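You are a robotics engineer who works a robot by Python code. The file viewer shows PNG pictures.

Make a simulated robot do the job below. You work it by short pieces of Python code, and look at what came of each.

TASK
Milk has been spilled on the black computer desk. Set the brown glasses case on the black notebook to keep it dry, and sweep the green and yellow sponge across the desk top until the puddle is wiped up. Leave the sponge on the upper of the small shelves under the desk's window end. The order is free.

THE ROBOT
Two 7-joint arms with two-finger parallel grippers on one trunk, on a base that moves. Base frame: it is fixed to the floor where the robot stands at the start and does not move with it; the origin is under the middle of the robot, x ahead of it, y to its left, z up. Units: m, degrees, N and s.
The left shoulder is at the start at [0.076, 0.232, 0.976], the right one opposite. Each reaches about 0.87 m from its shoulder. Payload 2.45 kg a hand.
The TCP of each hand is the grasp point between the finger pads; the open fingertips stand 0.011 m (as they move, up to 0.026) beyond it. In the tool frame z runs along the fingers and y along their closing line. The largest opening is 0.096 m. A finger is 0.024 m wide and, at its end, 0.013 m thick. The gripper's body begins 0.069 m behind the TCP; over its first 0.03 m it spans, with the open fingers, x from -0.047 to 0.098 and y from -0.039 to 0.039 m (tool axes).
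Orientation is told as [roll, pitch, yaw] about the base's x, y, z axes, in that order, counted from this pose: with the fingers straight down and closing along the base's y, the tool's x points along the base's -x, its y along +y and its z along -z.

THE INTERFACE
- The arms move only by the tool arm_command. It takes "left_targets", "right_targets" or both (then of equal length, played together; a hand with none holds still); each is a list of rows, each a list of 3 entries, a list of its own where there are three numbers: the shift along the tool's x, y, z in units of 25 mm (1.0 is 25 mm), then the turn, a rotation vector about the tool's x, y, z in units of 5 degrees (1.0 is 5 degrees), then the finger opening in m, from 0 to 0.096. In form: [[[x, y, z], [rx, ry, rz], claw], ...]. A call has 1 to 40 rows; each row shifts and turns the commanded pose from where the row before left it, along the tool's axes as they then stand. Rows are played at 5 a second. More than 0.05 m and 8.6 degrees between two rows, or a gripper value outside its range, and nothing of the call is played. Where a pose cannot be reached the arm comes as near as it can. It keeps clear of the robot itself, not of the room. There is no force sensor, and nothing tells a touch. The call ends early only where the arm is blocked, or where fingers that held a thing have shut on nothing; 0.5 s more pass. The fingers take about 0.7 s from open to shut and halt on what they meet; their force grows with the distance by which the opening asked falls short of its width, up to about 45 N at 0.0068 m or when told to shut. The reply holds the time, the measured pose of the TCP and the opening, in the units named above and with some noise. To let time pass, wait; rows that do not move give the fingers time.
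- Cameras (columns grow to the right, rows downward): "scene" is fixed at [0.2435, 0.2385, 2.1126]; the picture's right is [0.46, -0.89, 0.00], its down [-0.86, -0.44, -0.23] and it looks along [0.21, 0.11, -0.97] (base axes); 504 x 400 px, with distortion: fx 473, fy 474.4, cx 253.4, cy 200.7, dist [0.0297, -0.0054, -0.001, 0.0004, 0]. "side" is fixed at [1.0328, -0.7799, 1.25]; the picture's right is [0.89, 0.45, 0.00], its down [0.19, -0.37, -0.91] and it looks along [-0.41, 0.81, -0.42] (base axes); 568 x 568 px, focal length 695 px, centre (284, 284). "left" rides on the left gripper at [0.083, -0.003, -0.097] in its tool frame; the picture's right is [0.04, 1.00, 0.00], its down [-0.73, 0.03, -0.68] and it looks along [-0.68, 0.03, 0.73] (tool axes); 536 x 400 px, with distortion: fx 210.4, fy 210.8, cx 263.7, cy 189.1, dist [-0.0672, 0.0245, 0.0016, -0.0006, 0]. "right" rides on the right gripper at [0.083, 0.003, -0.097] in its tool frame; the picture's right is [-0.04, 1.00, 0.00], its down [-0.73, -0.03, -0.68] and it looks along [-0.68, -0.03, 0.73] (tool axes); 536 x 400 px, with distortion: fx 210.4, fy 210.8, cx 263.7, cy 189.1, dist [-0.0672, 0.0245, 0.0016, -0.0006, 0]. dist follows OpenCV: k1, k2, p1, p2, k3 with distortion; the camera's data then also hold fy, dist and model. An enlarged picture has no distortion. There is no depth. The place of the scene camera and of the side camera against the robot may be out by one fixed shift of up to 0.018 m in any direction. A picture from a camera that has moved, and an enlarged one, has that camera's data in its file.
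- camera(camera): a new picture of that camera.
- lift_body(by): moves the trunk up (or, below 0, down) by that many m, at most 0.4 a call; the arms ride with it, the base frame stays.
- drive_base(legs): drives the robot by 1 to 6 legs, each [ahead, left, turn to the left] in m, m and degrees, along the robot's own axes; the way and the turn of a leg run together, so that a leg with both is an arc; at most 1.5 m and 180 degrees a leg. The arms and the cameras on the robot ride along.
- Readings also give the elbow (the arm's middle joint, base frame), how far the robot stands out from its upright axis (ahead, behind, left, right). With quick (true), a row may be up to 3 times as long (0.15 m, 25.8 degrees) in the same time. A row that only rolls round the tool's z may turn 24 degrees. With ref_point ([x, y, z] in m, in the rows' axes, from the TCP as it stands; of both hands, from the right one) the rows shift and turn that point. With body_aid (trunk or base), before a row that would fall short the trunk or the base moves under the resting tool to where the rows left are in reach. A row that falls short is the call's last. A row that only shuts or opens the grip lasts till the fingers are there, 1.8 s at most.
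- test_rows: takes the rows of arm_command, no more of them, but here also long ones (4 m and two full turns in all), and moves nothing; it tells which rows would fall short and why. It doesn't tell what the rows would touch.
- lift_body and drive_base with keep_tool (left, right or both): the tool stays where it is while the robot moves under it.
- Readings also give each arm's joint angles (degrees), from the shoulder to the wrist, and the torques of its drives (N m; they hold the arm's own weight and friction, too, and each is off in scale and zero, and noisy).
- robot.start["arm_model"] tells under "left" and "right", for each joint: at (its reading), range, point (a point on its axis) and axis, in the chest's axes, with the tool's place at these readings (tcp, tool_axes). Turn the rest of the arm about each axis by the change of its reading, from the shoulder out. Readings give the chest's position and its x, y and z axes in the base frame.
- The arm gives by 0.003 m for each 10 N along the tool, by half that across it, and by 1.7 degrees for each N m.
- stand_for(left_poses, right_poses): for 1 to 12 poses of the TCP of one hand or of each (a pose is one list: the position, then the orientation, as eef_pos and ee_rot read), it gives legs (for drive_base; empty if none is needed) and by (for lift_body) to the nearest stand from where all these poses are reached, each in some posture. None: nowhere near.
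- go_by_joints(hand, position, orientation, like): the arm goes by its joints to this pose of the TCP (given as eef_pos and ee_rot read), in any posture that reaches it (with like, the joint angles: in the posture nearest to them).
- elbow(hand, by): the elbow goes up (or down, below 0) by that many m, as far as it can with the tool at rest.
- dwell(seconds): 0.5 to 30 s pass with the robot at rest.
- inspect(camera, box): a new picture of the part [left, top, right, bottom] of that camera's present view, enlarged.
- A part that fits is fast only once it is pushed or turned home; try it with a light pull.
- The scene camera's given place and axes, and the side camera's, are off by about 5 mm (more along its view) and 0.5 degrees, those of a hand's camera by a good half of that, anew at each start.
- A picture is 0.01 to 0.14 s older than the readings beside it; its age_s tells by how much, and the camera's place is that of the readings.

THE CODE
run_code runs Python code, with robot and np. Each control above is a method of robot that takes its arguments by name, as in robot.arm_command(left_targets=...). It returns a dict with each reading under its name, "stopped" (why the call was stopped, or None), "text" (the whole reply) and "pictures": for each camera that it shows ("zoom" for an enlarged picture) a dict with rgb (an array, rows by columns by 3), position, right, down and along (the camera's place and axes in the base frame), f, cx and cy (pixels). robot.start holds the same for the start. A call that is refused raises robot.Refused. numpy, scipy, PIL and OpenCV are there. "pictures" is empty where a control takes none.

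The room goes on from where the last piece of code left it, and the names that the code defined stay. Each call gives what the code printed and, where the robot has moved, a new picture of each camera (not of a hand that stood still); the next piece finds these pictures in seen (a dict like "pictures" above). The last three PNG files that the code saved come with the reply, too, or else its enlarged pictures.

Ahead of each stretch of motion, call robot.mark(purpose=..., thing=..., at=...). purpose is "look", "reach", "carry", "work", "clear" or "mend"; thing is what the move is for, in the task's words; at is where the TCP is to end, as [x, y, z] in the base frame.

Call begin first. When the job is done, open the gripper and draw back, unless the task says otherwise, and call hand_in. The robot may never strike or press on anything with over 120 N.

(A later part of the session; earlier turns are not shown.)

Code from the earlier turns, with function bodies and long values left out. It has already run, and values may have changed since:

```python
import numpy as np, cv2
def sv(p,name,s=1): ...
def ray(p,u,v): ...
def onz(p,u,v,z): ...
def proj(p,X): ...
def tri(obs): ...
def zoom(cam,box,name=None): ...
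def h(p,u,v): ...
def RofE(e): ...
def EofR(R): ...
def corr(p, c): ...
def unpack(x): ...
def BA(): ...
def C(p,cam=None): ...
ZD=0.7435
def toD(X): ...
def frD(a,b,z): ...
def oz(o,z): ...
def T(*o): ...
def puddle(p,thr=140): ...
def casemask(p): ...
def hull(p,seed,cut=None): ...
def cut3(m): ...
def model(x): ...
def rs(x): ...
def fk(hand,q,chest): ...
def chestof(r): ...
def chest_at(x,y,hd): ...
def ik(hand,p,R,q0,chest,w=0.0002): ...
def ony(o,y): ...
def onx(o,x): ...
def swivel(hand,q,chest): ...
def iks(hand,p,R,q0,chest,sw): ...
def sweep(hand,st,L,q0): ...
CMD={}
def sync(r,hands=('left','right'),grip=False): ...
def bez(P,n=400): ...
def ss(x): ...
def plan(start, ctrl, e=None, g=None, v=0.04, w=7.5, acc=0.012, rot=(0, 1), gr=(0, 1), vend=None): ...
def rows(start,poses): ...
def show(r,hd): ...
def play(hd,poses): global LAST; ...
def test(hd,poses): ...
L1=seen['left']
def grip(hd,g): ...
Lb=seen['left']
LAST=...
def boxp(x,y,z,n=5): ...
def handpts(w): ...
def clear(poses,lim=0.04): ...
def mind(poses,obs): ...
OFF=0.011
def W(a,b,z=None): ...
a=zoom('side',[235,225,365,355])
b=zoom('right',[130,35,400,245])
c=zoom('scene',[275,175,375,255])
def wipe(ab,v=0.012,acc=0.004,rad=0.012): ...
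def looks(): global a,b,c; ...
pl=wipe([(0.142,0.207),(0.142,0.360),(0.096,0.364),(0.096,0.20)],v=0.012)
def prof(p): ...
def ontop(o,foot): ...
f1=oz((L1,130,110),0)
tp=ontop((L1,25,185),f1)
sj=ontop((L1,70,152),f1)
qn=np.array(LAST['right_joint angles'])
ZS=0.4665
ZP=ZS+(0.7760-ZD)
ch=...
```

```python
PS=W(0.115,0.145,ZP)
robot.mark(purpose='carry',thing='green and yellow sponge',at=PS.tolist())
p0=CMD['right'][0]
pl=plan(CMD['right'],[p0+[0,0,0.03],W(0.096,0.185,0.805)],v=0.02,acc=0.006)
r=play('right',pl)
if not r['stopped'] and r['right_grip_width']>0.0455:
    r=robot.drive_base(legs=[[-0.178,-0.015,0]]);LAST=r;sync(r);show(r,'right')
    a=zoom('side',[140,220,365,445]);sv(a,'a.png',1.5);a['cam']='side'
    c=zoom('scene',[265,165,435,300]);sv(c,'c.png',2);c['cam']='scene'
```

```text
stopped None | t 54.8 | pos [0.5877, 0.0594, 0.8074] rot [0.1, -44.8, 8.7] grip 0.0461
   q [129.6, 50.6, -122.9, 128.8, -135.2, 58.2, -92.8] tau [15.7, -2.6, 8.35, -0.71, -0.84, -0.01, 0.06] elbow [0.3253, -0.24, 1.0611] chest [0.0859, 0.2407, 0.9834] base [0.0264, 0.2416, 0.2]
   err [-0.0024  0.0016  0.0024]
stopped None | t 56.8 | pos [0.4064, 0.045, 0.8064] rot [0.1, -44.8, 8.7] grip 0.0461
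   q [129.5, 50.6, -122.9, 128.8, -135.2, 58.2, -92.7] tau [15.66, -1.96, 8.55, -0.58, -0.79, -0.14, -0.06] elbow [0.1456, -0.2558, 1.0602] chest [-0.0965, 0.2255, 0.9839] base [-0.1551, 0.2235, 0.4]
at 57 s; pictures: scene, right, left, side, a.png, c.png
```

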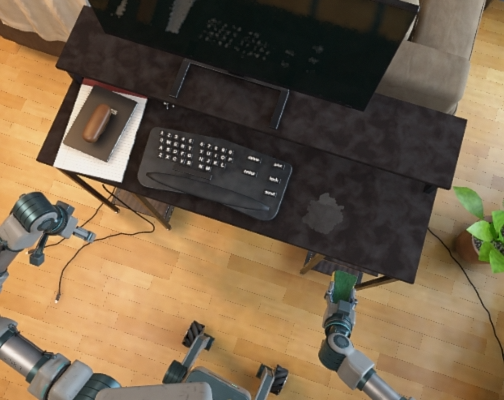

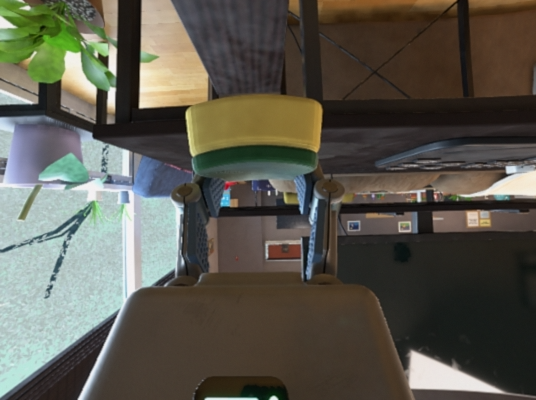

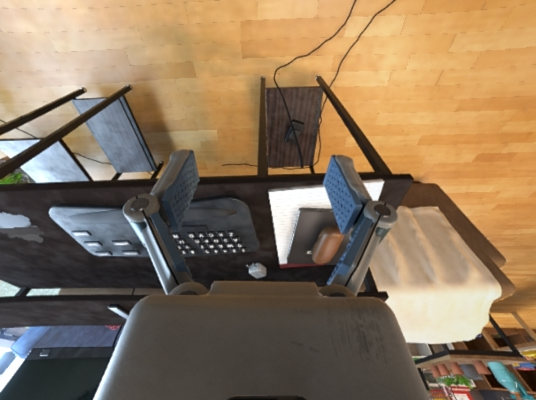

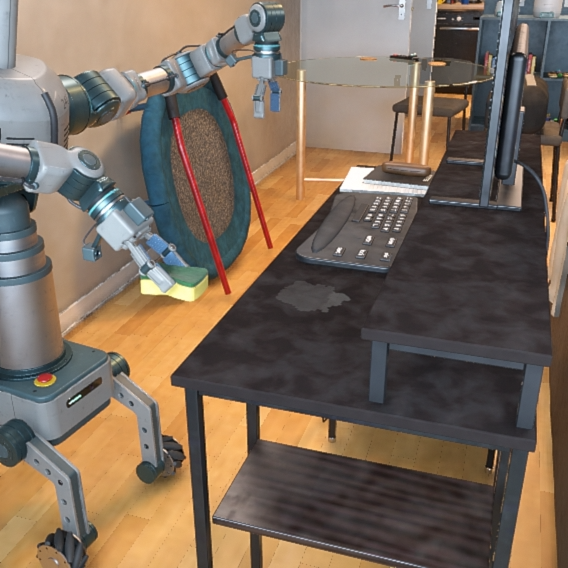

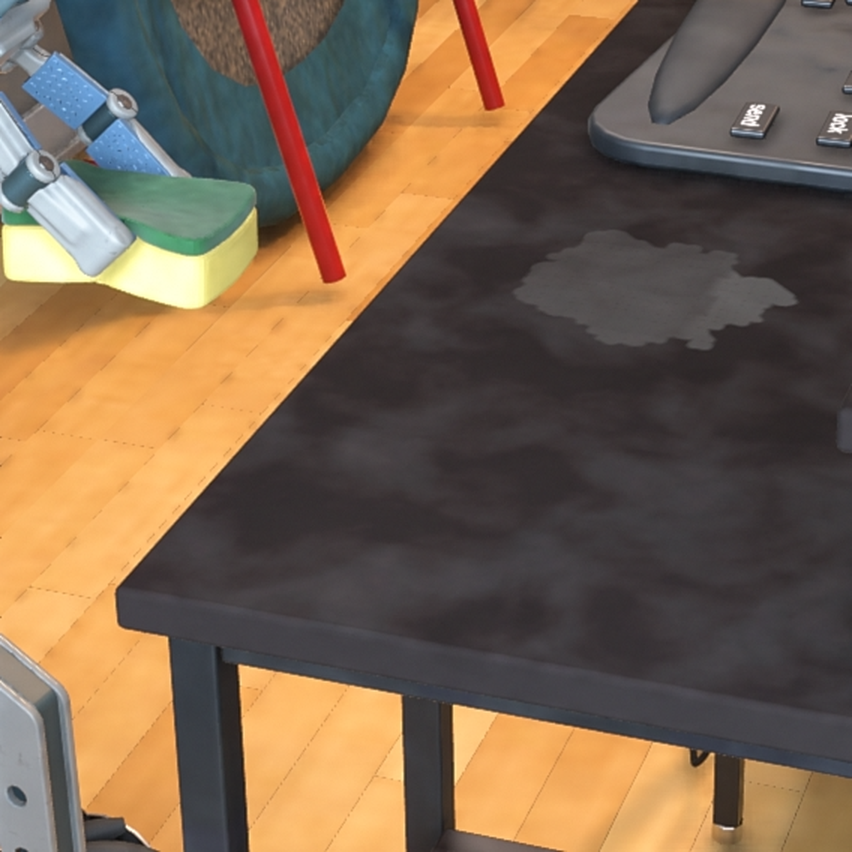

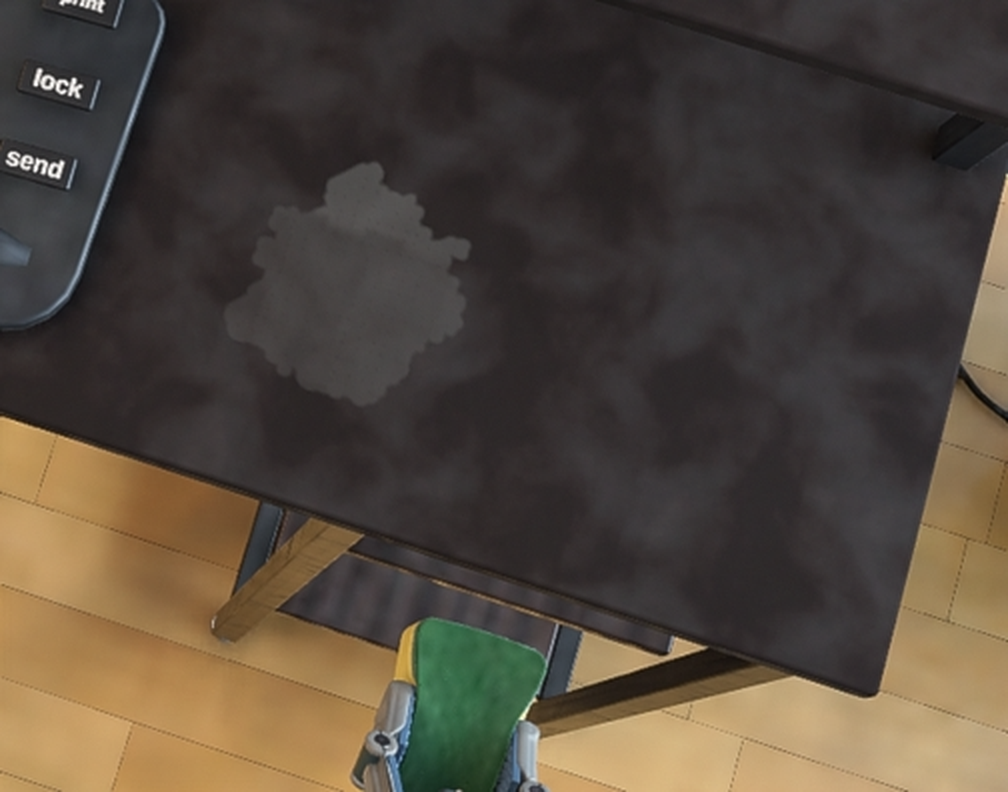

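```python
print(toD(CMD['right'][0]))
ZP=ZS+(0.7765-ZD)
PS=W(0.118,0.145,ZP)
pl=plan(CMD['right'],[frD(-0.10,0.16,0.64),frD(-0.11,0.14,0.53),frD(-0.02,0.145,0.515),PS+[0,0,0.035],PS+[0,0,0.022],PS],e=[0,-45,8.58],v=0.028,acc=0.008,vend=0.003)
for p in pl:
    d=toD(p[0]);k=ss((0.806-d[2])/0.2)*ss((0.085-d[0])/0.13)
    p[1]=RofE([0,-45+10*k,8.58])
_hp=handpts
Rs=RofE([0,-45,0]);SPT=boxp((OFF-.049,OFF+.049),(-.033,.033),(-.034,0))@Rs
def handpts(w):
    D=_hp(w);D['sponge']=SPT;return D
clear(pl);handpts=_hp
ch=chestof(LAST);q=np.array(LAST['right_joint angles'])
for p in pl:
    q,e_=iks('right',p[0],p[1],q,ch,108);print(toD(p[0]),EofR(p[1]).round(1),q.round(0),fk('right',q,ch)[2][3].round(2))
t=test('right',pl)
```

```text
[-0.0986  0.1997  0.8064]
{('sponge', 'desk'): (0.0392, 3), ('sponge', 'shelf'): (0.0, 21), ('fing', 'shelf'): (0.0077, 21), ('wrist', 'desk'): (0.0216, 17), ('wrist', 'rail'): (0.0096, 18)}
[-0.0987  0.1985  0.801 ] [ -0.  -45.    8.6] [ 126.   51. -120.  128. -136.   59.  -94.] [ 0.15 -0.26  1.05]
[-0.0988  0.1954  0.7879] [  0.  -44.8   8.6] [ 124.   51. -120.  127. -138.   59.  -93.] [ 0.15 -0.26  1.04]
[-0.099   0.1905  0.7671] [  0.  -44.    8.6] [ 121.   51. -121.  126. -141.   58.  -93.] [ 0.15 -0.26  1.03]
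[-0.0991  0.1843  0.74  ] [ -0.  -42.5   8.6] [ 117.   52. -121.  124. -143.   56.  -94.] [ 0.15 -0.26  1.01]
[-0.0987  0.1783  0.7129] [ -0.  -40.5   8.6] [ 114.   51. -121.  122. -143.   55.  -95.] [ 0.15 -0.26  1.  ]
[-0.0974  0.1725  0.6859] [  0.  -38.5   8.6] [ 110.   51. -120.  119. -144.   53.  -96.] [ 0.16 -0.26  0.98]
[-0.0945  0.1669  0.6589] [  0.  -36.7   8.6] [ 106.   50. -119.  115. -144.   51.  -98.] [ 0.16 -0.26  0.97]
[-0.0892  0.1616  0.6322] [  0.  -35.5   8.6] [ 102.   49. -118.  111. -144.   49.  -99.] [ 0.16 -0.25  0.95]
[-0.0804  0.1567  0.6064] [  0.  -35.    8.6] [  98.   48. -117.  106. -145.   47. -100.] [ 0.17 -0.24  0.94]
[-0.0668  0.1525  0.5826] [  0.  -35.    8.6] [  95.   46. -116.  101. -146.   44. -101.] [ 0.17 -0.24  0.92]
[-0.0479  0.1493  0.5627] [  0.  -35.    8.6] [  92.   43. -114.   94. -145.   41. -104.] [ 0.18 -0.22  0.91]
[-0.0247  0.1471  0.5477] [  0.  -35.7   8.6] [  90.   40. -113.   87. -144.   38. -106.] [ 0.19 -0.21  0.89]
[0.0009 0.1458 0.5373] [  0.  -37.9   8.6] [  88.   37. -112.   80. -145.   34. -106.] [ 0.2  -0.19  0.88]
[0.0254 0.1452 0.531 ] [  0.  -40.6   8.6] [  86.   33. -112.   73. -148.   31. -105.] [ 0.2  -0.17  0.87]
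[0.0473 0.145  0.527 ] [ -0.  -43.    8.6] [  85.   30. -111.   67. -149.   27. -104.] [ 0.21 -0.16  0.86]
[0.0664 0.1449 0.5241] [ -0.  -44.4   8.6] [  84.   27. -110.   60. -149.   24. -105.] [ 0.21 -0.14  0.86]
[0.0825 0.1449 0.5214] [  0.  -45.    8.6] [  83.   24. -110.   54. -145.   22. -109.] [ 0.22 -0.12  0.85]
[0.0954 0.145  0.5178] [  0.  -45.    8.6] [  83.   21. -110.   48. -139.   19. -115.] [ 0.22 -0.11  0.84]
[0.104  0.145  0.5122] [  0.  -45.    8.6] [  82.   18. -109.   42. -132.   17. -122.] [ 0.22 -0.09  0.84]
[0.1067 0.145  0.5054] [  0.  -45.    8.6] [  80.   17. -109.   38. -128.   15. -126.] [ 0.22 -0.08  0.83]
[0.107 0.145 0.501] [  0.  -45.    8.6] [  80.   16. -109.   36. -126.   15. -129.] [ 0.22 -0.07  0.83]
[0.107  0.145  0.4995] [  0.  -45.    8.6] [  80.   15. -109.   35. -126.   14. -129.] [ 0.22 -0.07  0.82]
22 rows: every row is in reach
at 57 s; pictures: scene, side
```

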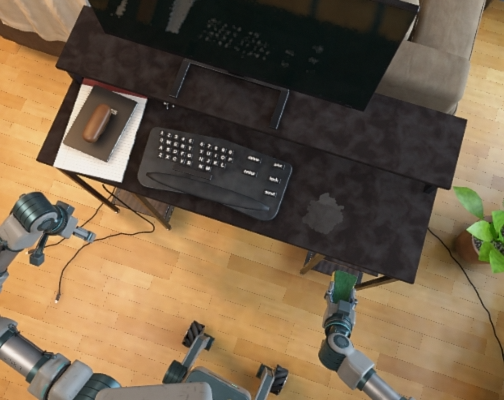

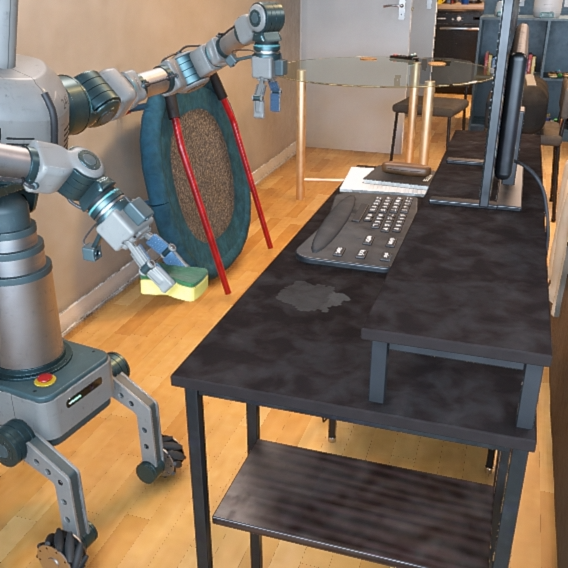

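```python
PS=W(0.110,0.145,ZP)
pl=plan(CMD['right'],[frD(-0.10,0.16,0.64),frD(-0.11,0.14,0.53),frD(-0.025,0.145,0.515),PS+[0,0,0.035],PS+[0,0,0.022],PS],e=[0,-45,8.58],v=0.028,acc=0.008,vend=0.003)
for p in pl:
    d=toD(p[0]);k=ss((0.806-d[2])/0.2)*ss((0.080-d[0])/0.13)
    p[1]=RofE([0,-45+10*k,8.58])
robot.mark(purpose='carry',thing='green and yellow sponge',at=PS.tolist())
r=play('right',pl)
a=zoom('side',[150,345,370,565]);sv(a,'a.png',1.8);a['cam']='side'
b=zoom('right',[130,35,400,245]);sv(b,'b.png',1.5);b['cam']='right'
```

```text
stopped None | t 61.6 | pos [0.6125, 0.0182, 0.5013] rot [0.3, -45.2, 8.3] grip 0.0465
   q [84.4, 17.6, -120.7, 42.5, -137.9, 13.6, -106.1] tau [19.84, 1.88, 4.67, -1.69, -0.15, -0.03, 0.01] elbow [0.228, -0.0876, 0.8442] chest [-0.097, 0.226, 0.9842] base [-0.155, 0.2235, 0.4]
   err [ 0.0025 -0.0021  0.0018]
at 62 s; pictures: scene, right, side, a.png, b.png
```

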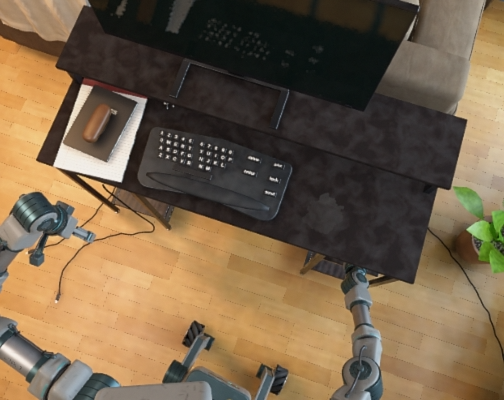

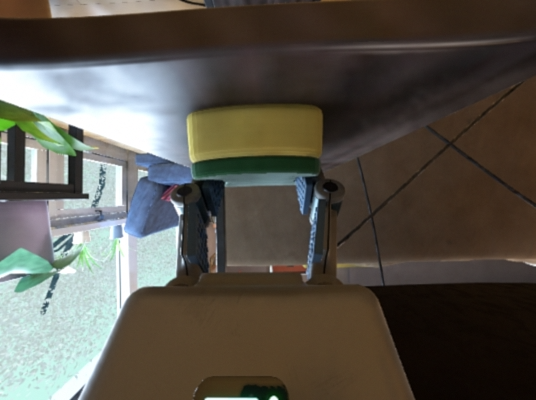

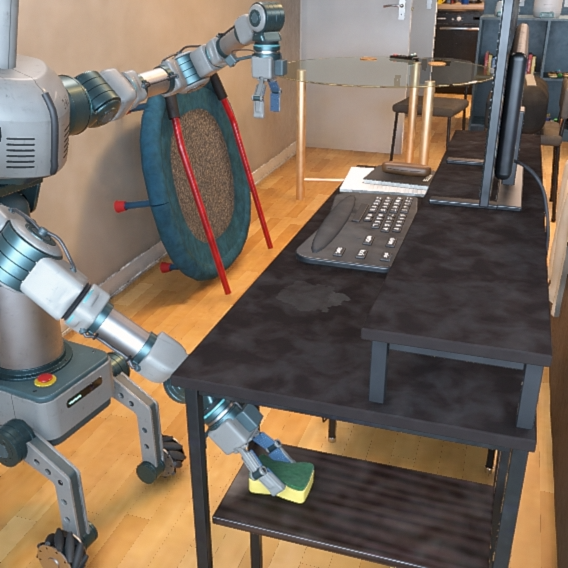

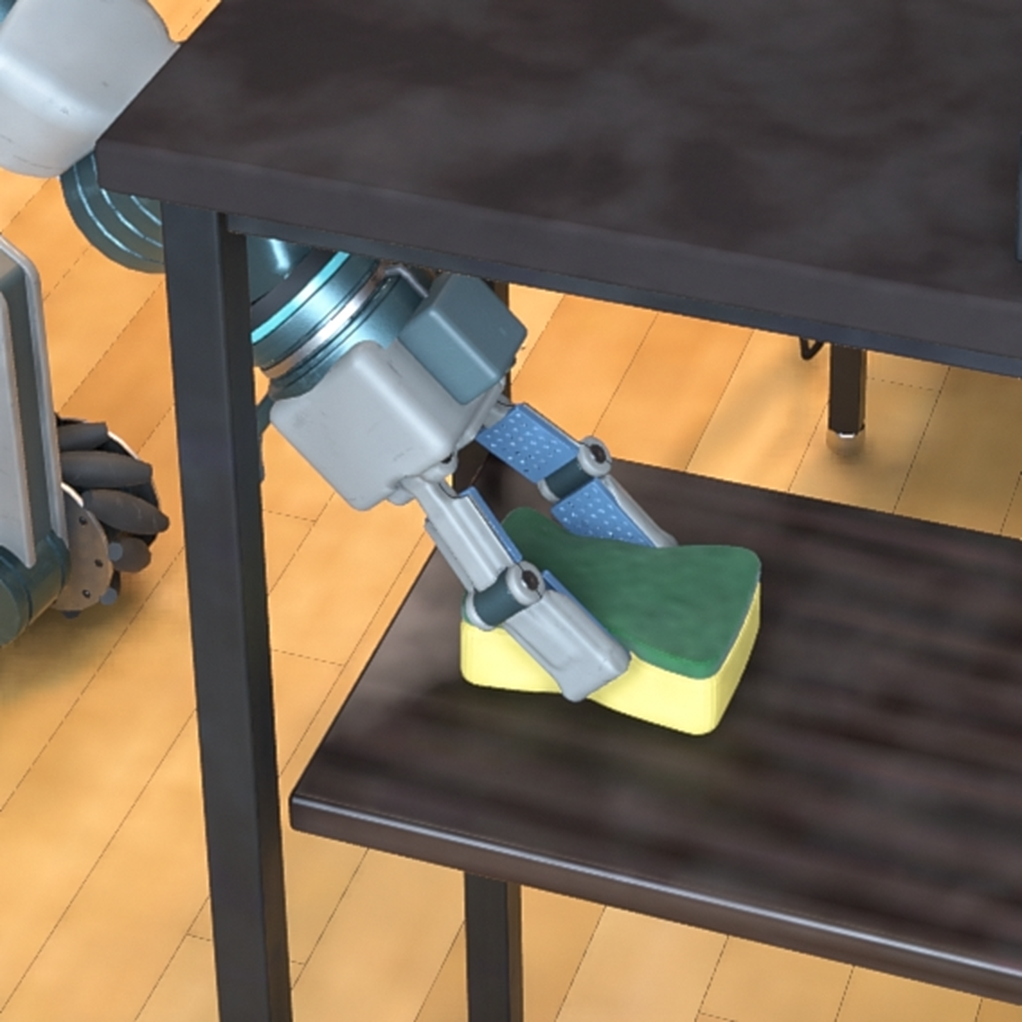

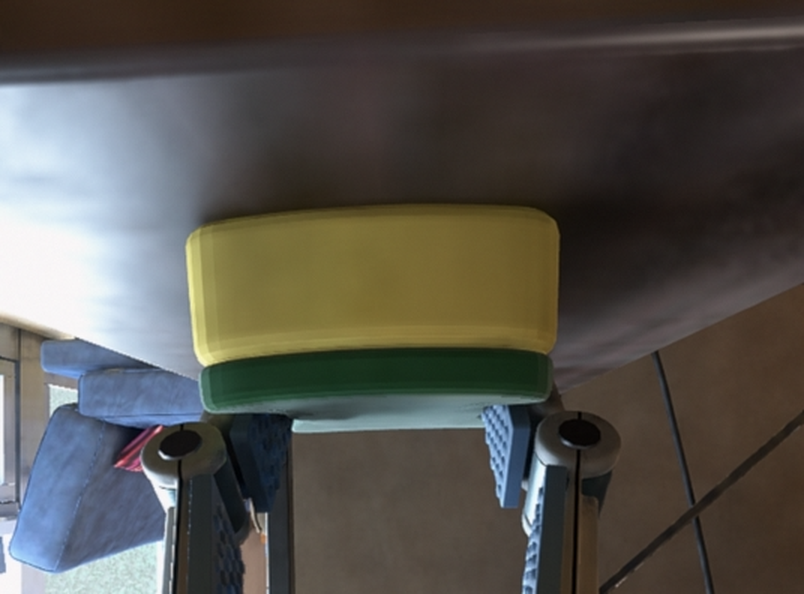

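```python
E=frD(-0.075,0.148,0.59)
robot.mark(purpose='clear',thing='green and yellow sponge',at=E.tolist())
st=[CMD['right'][0],CMD['right'][1],0.088]
pl=plan(st,[frD(0.06,0.146,0.522),frD(-0.02,0.147,0.545),E],e=[0,-35,8.58],v=0.028,acc=0.008,rot=(0.15,0.8))
clear(pl)
r=play('right',[st]+pl)
a=zoom('side',[150,345,370,565]);sv(a,'a.png',1.6);a['cam']='side'
b=zoom('scene',[25,65,305,235]);sv(b,'b.png',2);b['cam']='scene'
c=zoom('scene',[265,165,435,300]);sv(c,'c.png',2);c['cam']='scene'
```

```text
{('wrist', 'desk'): (0.0351, 0), ('wrist', 'rail'): (0.0233, 0), ('fing', 'shelf'): (0.0159, 0), ('fing', 'legR'): (0.0377, 2), ('fing', 'legL'): (0.0355, 4)}
stopped None | t 64.9 | pos [0.4374, -0.0019, 0.5921] rot [0.1, -35.2, 8.3] grip 0.0886
   q [97.4, 47.9, -117.9, 104.4, -147.2, 44.6, -99.3] tau [17.92, 1.79, 7.87, 1.05, -0.43, -0.18, -0.04] elbow [0.1645, -0.244, 0.9324] chest [-0.0978, 0.2258, 0.9852] base [-0.1551, 0.2235, 0.4]
   err [-0.0001  0.0007  0.0021]
at 65 s; pictures: scene, right, side, a.png, b.png, c.png
```

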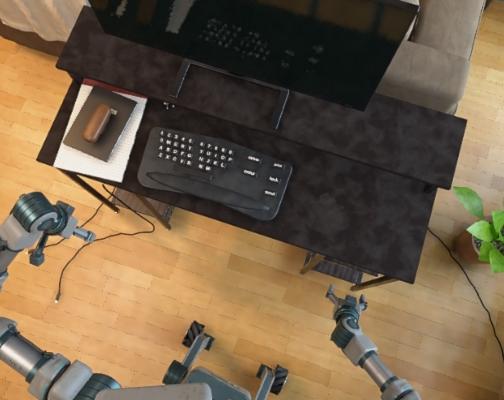

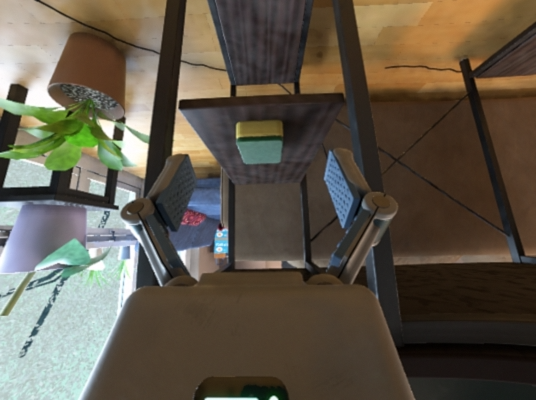

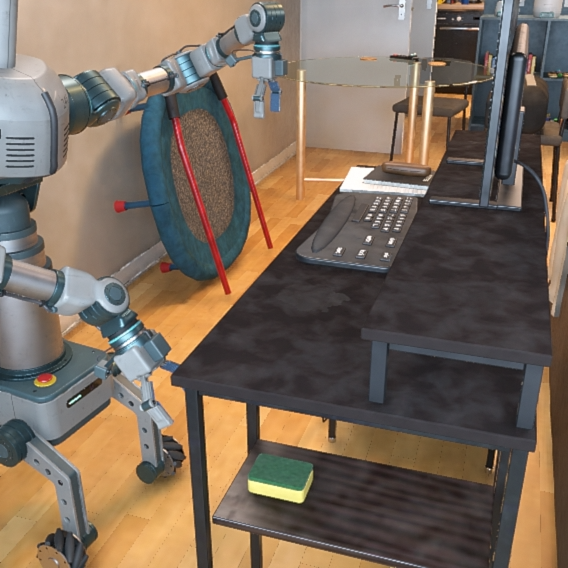

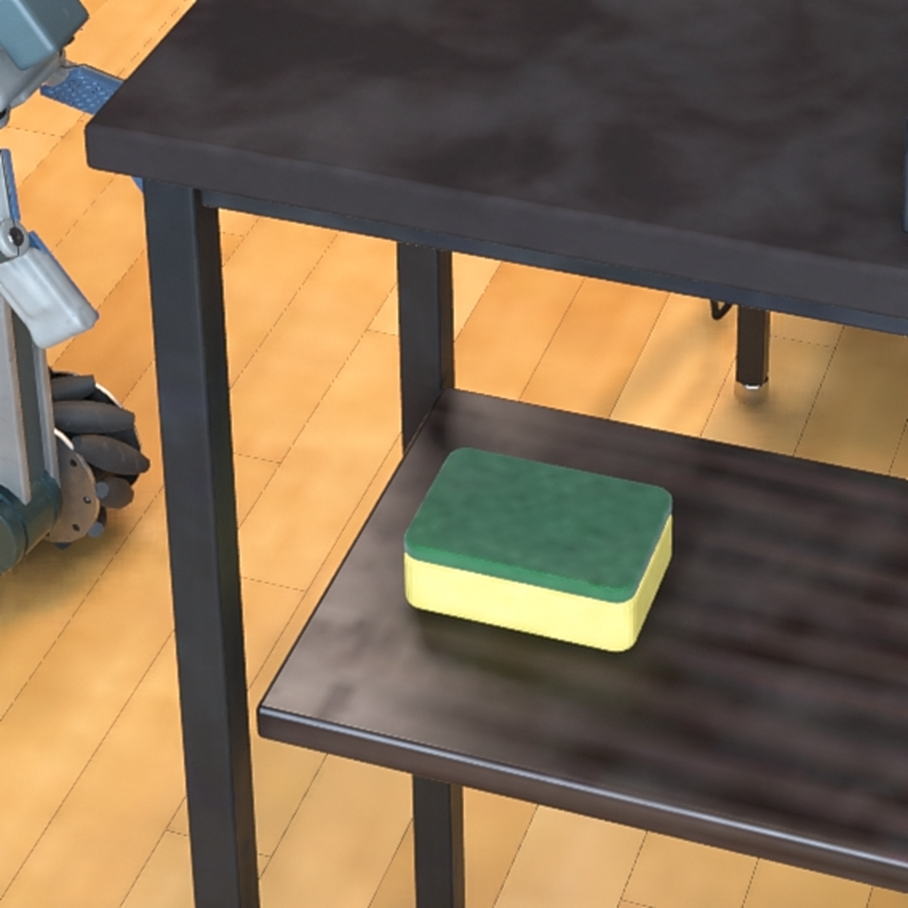

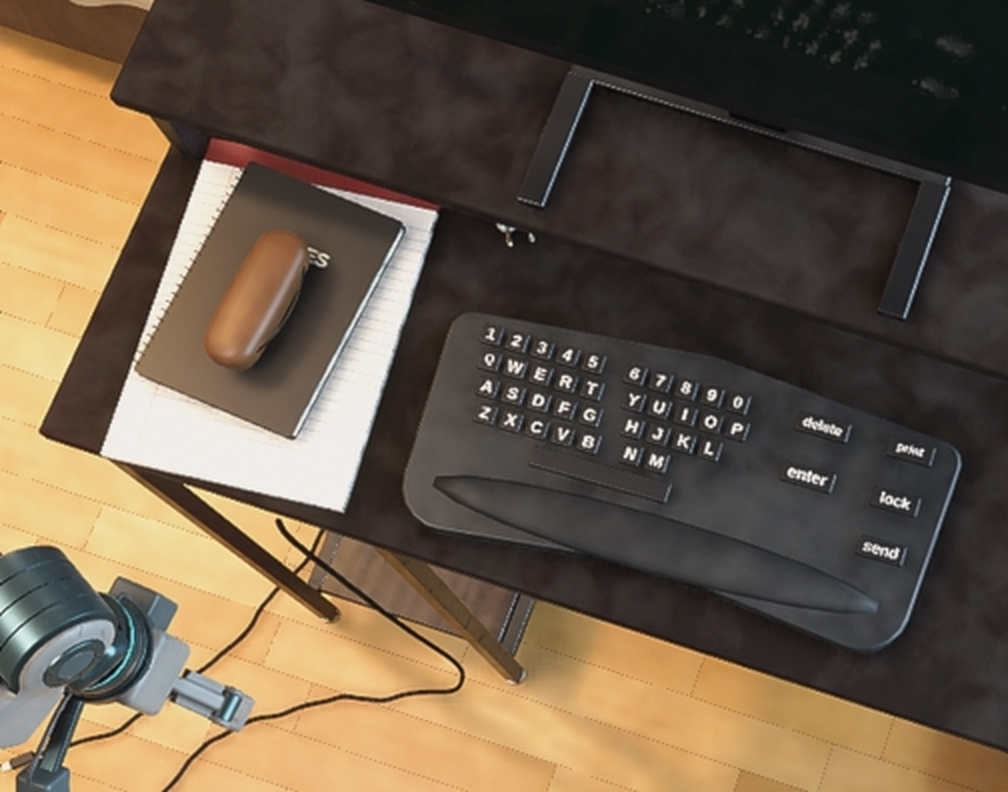

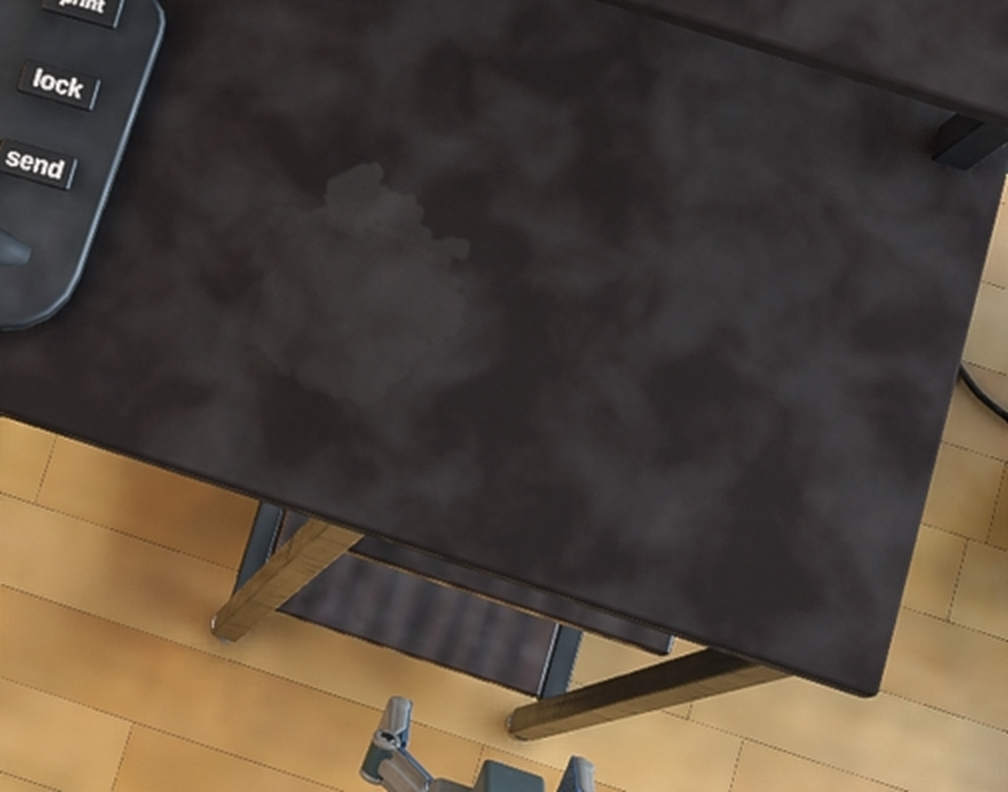

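Request:
hand_in()

```text
Handed in.
```

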